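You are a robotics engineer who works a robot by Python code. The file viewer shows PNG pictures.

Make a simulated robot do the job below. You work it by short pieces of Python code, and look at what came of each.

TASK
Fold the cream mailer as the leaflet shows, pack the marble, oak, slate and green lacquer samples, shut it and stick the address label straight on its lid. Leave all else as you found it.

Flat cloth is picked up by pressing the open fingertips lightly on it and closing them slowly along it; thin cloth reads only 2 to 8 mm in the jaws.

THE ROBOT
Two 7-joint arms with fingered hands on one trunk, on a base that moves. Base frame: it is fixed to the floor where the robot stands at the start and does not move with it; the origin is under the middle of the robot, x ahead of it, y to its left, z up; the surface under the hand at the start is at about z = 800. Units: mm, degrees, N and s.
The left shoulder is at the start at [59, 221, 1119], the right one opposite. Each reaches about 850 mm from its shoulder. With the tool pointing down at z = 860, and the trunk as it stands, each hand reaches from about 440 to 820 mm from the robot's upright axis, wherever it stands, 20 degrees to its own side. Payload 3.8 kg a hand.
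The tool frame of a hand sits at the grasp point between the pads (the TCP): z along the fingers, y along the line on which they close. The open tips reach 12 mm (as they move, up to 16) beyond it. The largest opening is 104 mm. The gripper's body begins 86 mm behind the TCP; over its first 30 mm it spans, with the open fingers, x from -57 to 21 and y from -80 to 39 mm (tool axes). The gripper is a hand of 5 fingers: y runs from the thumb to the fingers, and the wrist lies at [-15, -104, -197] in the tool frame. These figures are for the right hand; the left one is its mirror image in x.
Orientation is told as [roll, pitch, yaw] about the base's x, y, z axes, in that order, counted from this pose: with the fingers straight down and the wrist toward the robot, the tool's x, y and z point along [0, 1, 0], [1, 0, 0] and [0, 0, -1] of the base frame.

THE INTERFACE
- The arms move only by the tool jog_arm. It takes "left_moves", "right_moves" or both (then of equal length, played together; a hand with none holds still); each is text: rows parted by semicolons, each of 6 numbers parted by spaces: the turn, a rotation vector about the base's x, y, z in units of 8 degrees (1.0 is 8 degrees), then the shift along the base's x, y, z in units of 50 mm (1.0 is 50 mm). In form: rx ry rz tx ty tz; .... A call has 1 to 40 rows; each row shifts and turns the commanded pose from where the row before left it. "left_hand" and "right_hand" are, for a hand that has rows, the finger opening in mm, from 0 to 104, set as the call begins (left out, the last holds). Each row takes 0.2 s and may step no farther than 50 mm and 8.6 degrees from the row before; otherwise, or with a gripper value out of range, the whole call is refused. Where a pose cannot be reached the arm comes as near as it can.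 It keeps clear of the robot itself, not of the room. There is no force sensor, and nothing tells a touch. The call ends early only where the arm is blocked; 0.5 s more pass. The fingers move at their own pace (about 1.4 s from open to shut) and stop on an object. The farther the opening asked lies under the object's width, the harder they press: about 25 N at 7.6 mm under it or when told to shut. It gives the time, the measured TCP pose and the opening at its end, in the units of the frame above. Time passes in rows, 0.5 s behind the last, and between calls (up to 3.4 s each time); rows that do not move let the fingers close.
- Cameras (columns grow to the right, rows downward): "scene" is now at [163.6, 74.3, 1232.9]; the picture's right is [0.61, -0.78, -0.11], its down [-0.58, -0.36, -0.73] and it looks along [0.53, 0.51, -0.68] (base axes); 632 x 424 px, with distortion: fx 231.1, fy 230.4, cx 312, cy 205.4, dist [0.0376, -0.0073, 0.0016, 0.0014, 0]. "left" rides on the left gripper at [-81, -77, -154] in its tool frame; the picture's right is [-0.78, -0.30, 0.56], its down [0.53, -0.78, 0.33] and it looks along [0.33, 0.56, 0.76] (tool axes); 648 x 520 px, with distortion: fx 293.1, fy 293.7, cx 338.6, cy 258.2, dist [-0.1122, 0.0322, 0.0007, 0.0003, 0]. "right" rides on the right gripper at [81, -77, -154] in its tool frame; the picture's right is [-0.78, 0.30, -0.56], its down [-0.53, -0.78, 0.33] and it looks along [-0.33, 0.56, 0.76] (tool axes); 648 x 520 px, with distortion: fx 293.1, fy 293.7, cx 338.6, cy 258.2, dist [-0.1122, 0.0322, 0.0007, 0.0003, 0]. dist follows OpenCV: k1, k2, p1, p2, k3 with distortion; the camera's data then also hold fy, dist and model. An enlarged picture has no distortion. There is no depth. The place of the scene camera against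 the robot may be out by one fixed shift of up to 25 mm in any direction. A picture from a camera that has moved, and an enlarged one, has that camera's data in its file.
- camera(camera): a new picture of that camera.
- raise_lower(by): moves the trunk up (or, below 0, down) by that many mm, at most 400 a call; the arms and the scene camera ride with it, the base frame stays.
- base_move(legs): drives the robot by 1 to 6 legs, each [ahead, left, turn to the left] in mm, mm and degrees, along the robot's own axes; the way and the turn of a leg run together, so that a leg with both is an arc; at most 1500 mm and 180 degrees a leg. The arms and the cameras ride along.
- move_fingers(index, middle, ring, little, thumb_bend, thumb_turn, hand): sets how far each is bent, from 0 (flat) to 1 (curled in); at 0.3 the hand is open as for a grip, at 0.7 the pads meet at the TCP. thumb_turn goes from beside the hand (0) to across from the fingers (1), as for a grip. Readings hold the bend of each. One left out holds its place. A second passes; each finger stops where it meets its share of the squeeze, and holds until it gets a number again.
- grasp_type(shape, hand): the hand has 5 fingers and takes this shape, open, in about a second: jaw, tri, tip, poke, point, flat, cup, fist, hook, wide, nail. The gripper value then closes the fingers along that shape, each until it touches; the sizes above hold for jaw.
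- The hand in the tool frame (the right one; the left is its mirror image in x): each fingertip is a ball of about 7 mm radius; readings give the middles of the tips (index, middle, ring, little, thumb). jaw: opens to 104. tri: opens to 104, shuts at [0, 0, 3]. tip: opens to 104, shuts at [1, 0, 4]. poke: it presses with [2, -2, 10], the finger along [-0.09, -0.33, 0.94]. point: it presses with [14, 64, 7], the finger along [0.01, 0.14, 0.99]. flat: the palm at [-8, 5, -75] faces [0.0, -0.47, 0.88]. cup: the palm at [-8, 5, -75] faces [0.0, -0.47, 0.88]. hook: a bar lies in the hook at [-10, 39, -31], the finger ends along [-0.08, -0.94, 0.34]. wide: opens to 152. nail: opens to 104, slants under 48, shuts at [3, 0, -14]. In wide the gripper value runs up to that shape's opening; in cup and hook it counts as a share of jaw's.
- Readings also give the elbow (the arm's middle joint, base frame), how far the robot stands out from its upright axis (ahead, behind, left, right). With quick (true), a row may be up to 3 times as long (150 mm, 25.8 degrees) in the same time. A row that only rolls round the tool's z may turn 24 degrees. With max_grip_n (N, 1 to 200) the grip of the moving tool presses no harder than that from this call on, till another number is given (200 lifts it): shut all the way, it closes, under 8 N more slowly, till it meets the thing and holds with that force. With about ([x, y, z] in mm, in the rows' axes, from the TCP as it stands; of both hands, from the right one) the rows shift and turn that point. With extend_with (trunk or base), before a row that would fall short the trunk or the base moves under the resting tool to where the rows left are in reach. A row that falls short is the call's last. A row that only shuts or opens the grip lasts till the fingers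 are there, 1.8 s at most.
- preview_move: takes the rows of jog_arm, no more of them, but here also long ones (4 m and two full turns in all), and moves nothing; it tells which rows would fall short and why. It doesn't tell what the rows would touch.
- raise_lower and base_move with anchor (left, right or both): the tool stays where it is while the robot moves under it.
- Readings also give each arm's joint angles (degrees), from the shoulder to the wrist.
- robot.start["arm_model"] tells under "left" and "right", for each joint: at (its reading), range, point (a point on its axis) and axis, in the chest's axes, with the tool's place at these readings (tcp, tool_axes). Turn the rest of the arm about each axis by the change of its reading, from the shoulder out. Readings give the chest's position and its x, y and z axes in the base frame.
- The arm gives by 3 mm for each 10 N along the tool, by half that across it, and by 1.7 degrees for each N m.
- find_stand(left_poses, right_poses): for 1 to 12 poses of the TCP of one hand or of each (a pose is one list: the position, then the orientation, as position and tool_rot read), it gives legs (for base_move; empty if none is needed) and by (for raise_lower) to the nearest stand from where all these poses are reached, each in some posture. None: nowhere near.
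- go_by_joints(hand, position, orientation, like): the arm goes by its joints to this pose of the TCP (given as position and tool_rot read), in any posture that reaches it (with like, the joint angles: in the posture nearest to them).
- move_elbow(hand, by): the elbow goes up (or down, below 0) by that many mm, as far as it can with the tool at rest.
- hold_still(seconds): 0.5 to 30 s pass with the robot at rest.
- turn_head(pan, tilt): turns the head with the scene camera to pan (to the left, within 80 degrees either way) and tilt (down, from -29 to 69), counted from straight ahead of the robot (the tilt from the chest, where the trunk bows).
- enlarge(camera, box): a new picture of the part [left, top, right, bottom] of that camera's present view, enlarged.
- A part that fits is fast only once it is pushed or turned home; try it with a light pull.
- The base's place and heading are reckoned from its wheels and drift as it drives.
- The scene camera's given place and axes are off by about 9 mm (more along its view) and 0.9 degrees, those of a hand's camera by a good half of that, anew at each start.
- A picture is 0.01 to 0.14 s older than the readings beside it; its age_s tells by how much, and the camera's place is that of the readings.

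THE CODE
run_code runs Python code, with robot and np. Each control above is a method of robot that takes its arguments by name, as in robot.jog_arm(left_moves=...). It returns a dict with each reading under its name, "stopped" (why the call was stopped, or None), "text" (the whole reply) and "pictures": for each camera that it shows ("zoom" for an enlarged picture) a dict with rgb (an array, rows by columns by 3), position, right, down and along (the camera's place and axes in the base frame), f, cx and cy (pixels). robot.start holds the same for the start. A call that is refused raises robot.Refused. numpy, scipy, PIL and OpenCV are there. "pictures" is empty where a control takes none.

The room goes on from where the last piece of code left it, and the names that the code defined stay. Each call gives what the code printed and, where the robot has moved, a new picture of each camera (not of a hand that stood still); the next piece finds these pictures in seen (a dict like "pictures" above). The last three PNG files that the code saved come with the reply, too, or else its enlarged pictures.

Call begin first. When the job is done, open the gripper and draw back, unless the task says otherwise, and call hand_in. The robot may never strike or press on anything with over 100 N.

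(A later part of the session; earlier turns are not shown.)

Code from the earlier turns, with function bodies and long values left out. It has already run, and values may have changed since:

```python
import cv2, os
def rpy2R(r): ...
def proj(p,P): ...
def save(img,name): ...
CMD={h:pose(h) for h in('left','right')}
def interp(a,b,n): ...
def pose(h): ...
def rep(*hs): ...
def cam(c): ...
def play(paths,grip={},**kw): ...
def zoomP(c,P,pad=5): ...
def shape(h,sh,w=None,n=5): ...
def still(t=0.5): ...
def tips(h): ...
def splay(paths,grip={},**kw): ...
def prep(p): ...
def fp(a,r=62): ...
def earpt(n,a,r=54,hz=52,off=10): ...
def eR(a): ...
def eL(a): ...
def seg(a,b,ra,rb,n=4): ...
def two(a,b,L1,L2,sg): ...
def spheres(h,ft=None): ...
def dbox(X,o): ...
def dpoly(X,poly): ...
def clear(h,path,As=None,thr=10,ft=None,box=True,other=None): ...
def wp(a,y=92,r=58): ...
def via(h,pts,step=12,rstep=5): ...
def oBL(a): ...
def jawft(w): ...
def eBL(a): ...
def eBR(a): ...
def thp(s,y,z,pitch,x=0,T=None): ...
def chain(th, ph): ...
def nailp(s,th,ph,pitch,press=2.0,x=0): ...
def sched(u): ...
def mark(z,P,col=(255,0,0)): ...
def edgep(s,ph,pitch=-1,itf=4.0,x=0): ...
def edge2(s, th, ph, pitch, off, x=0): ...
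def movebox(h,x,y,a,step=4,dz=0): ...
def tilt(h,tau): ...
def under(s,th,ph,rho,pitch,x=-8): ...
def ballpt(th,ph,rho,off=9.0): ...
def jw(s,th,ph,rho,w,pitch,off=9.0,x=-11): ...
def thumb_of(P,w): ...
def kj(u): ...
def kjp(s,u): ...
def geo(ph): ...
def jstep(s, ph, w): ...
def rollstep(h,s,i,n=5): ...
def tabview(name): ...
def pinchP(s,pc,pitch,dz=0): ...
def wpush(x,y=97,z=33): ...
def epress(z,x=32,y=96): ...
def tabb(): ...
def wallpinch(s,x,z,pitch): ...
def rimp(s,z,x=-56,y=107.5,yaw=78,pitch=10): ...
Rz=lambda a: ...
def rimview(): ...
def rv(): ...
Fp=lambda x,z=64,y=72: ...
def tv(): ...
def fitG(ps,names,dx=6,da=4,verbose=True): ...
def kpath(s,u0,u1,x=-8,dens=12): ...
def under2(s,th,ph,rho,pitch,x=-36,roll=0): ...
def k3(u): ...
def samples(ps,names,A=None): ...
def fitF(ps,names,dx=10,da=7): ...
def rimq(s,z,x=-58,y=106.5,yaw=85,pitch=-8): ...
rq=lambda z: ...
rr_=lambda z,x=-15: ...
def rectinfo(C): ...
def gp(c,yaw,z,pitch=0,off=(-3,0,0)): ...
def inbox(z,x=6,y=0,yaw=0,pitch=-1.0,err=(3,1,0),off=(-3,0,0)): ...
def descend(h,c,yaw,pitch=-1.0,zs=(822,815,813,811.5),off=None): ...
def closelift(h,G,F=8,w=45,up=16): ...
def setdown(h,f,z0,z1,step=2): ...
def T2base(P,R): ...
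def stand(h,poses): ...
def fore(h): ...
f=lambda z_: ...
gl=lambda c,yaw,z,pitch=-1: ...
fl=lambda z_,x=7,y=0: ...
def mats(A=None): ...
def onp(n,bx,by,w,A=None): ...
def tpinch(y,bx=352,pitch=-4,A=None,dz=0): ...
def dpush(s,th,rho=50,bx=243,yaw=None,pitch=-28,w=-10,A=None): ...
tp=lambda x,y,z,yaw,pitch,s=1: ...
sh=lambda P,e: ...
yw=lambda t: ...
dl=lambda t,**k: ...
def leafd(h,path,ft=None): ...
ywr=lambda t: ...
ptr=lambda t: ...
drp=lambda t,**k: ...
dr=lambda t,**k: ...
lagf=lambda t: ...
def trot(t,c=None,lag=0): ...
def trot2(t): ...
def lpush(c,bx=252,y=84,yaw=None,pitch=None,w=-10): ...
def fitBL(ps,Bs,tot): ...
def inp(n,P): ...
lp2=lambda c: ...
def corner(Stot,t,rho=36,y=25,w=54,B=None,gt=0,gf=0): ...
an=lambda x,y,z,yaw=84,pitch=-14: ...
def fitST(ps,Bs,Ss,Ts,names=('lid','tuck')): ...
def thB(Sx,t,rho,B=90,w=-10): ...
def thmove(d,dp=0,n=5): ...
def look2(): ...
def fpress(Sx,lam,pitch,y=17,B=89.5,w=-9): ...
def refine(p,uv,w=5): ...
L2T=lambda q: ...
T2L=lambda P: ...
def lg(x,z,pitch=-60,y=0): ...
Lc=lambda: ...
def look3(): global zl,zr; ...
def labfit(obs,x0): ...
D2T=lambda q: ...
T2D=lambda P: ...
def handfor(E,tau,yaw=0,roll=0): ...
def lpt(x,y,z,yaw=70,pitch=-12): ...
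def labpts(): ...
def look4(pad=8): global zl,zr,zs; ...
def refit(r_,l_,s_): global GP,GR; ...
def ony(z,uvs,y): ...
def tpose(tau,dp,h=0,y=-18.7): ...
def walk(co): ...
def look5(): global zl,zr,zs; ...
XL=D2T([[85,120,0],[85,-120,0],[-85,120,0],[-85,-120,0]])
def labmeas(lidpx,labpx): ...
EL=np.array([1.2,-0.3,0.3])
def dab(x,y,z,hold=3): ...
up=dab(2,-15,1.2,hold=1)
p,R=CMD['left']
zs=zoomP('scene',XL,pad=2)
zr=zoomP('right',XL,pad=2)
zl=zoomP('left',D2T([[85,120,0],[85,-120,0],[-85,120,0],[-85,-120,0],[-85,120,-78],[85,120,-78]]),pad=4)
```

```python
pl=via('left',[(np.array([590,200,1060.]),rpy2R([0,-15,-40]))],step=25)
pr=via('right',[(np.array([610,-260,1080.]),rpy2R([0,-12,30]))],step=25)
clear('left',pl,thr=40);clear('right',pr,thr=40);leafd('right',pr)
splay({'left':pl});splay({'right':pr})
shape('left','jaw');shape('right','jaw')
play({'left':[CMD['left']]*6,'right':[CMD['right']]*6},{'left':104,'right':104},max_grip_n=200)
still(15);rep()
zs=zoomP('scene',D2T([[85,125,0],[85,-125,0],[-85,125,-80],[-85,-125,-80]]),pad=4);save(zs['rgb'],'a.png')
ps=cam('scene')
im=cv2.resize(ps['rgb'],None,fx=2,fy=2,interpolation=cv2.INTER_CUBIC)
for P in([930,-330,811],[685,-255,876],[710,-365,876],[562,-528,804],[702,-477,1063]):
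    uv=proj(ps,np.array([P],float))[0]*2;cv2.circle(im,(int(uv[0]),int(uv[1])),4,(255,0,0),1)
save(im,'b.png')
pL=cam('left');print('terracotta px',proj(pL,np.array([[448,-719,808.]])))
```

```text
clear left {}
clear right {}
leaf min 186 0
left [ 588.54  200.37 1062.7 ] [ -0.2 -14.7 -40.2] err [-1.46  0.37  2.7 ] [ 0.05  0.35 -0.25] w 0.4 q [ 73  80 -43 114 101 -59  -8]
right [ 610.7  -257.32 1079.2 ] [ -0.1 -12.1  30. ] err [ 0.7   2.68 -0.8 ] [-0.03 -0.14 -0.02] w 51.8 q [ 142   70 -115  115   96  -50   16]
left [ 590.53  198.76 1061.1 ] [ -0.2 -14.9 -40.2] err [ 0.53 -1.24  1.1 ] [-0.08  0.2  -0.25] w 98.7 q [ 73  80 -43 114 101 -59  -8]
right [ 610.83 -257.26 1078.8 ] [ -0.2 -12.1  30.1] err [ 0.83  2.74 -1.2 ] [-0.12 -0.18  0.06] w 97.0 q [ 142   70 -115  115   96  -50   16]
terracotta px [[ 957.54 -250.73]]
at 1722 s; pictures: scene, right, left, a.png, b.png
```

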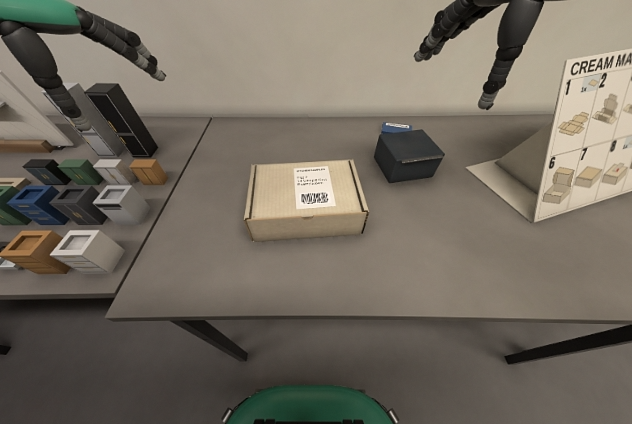

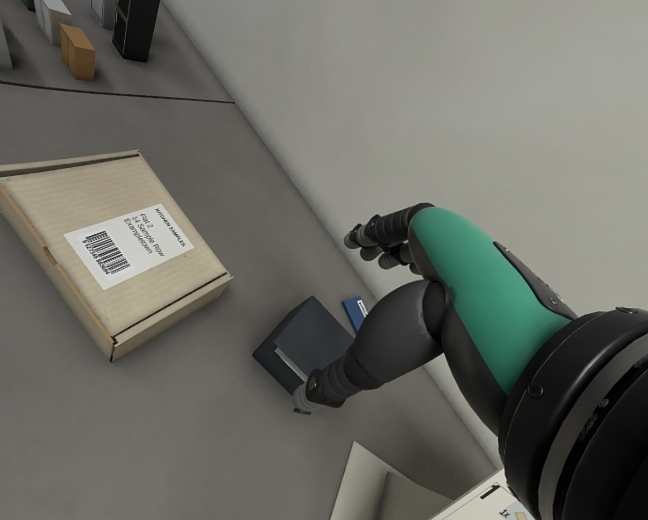

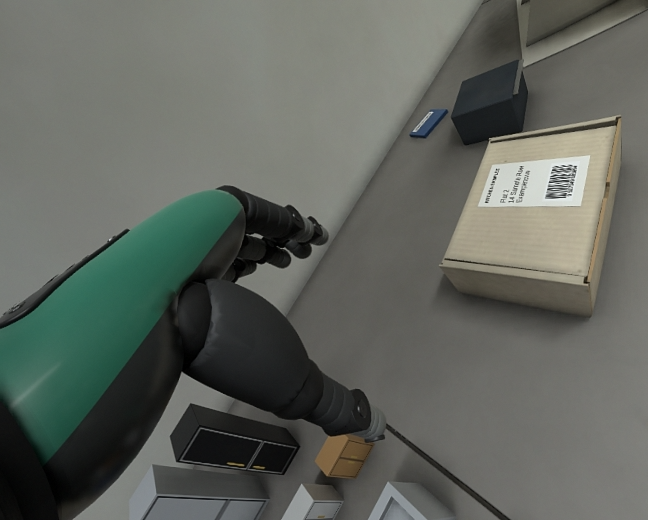

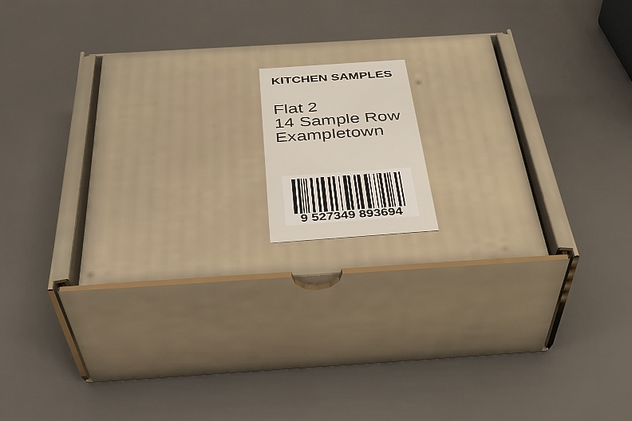

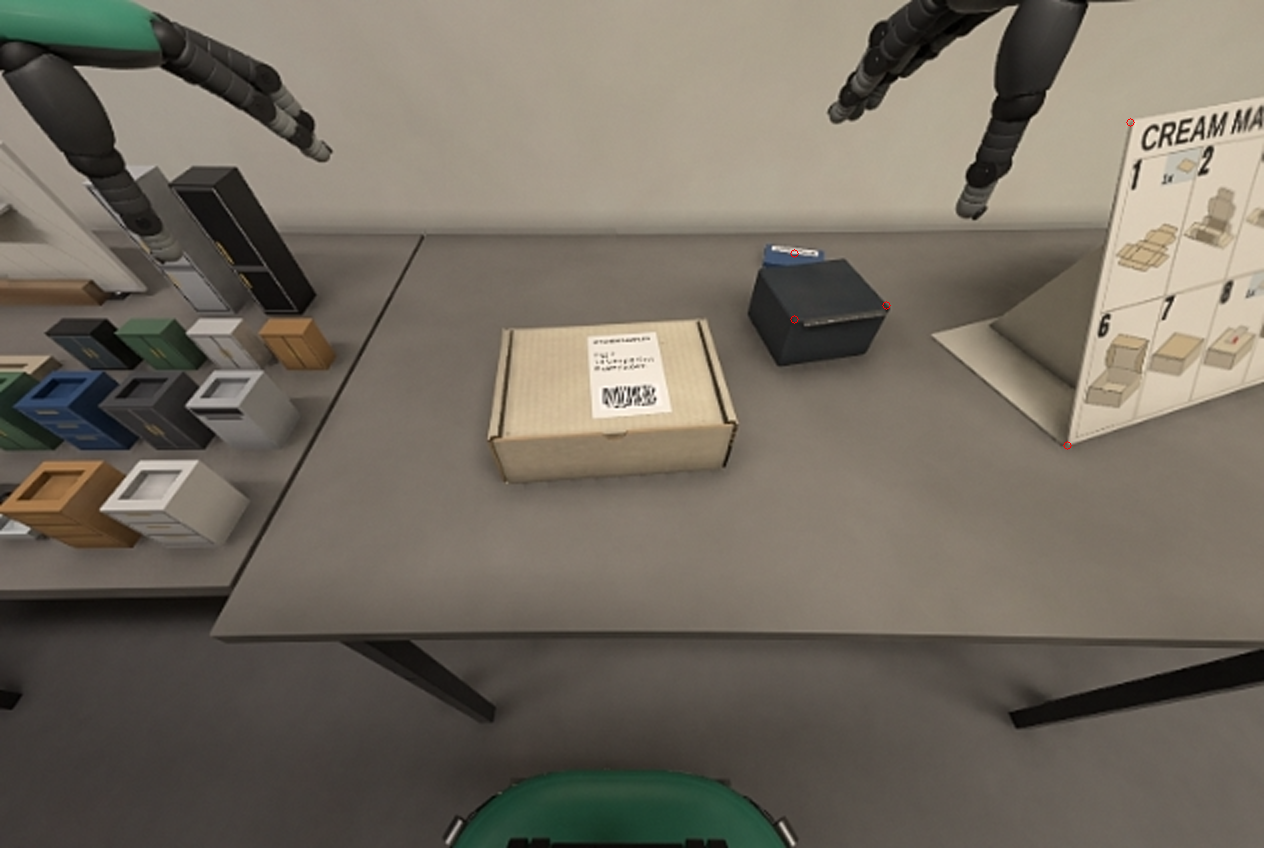

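Request:
hand_in()

```text
Handed in.
```

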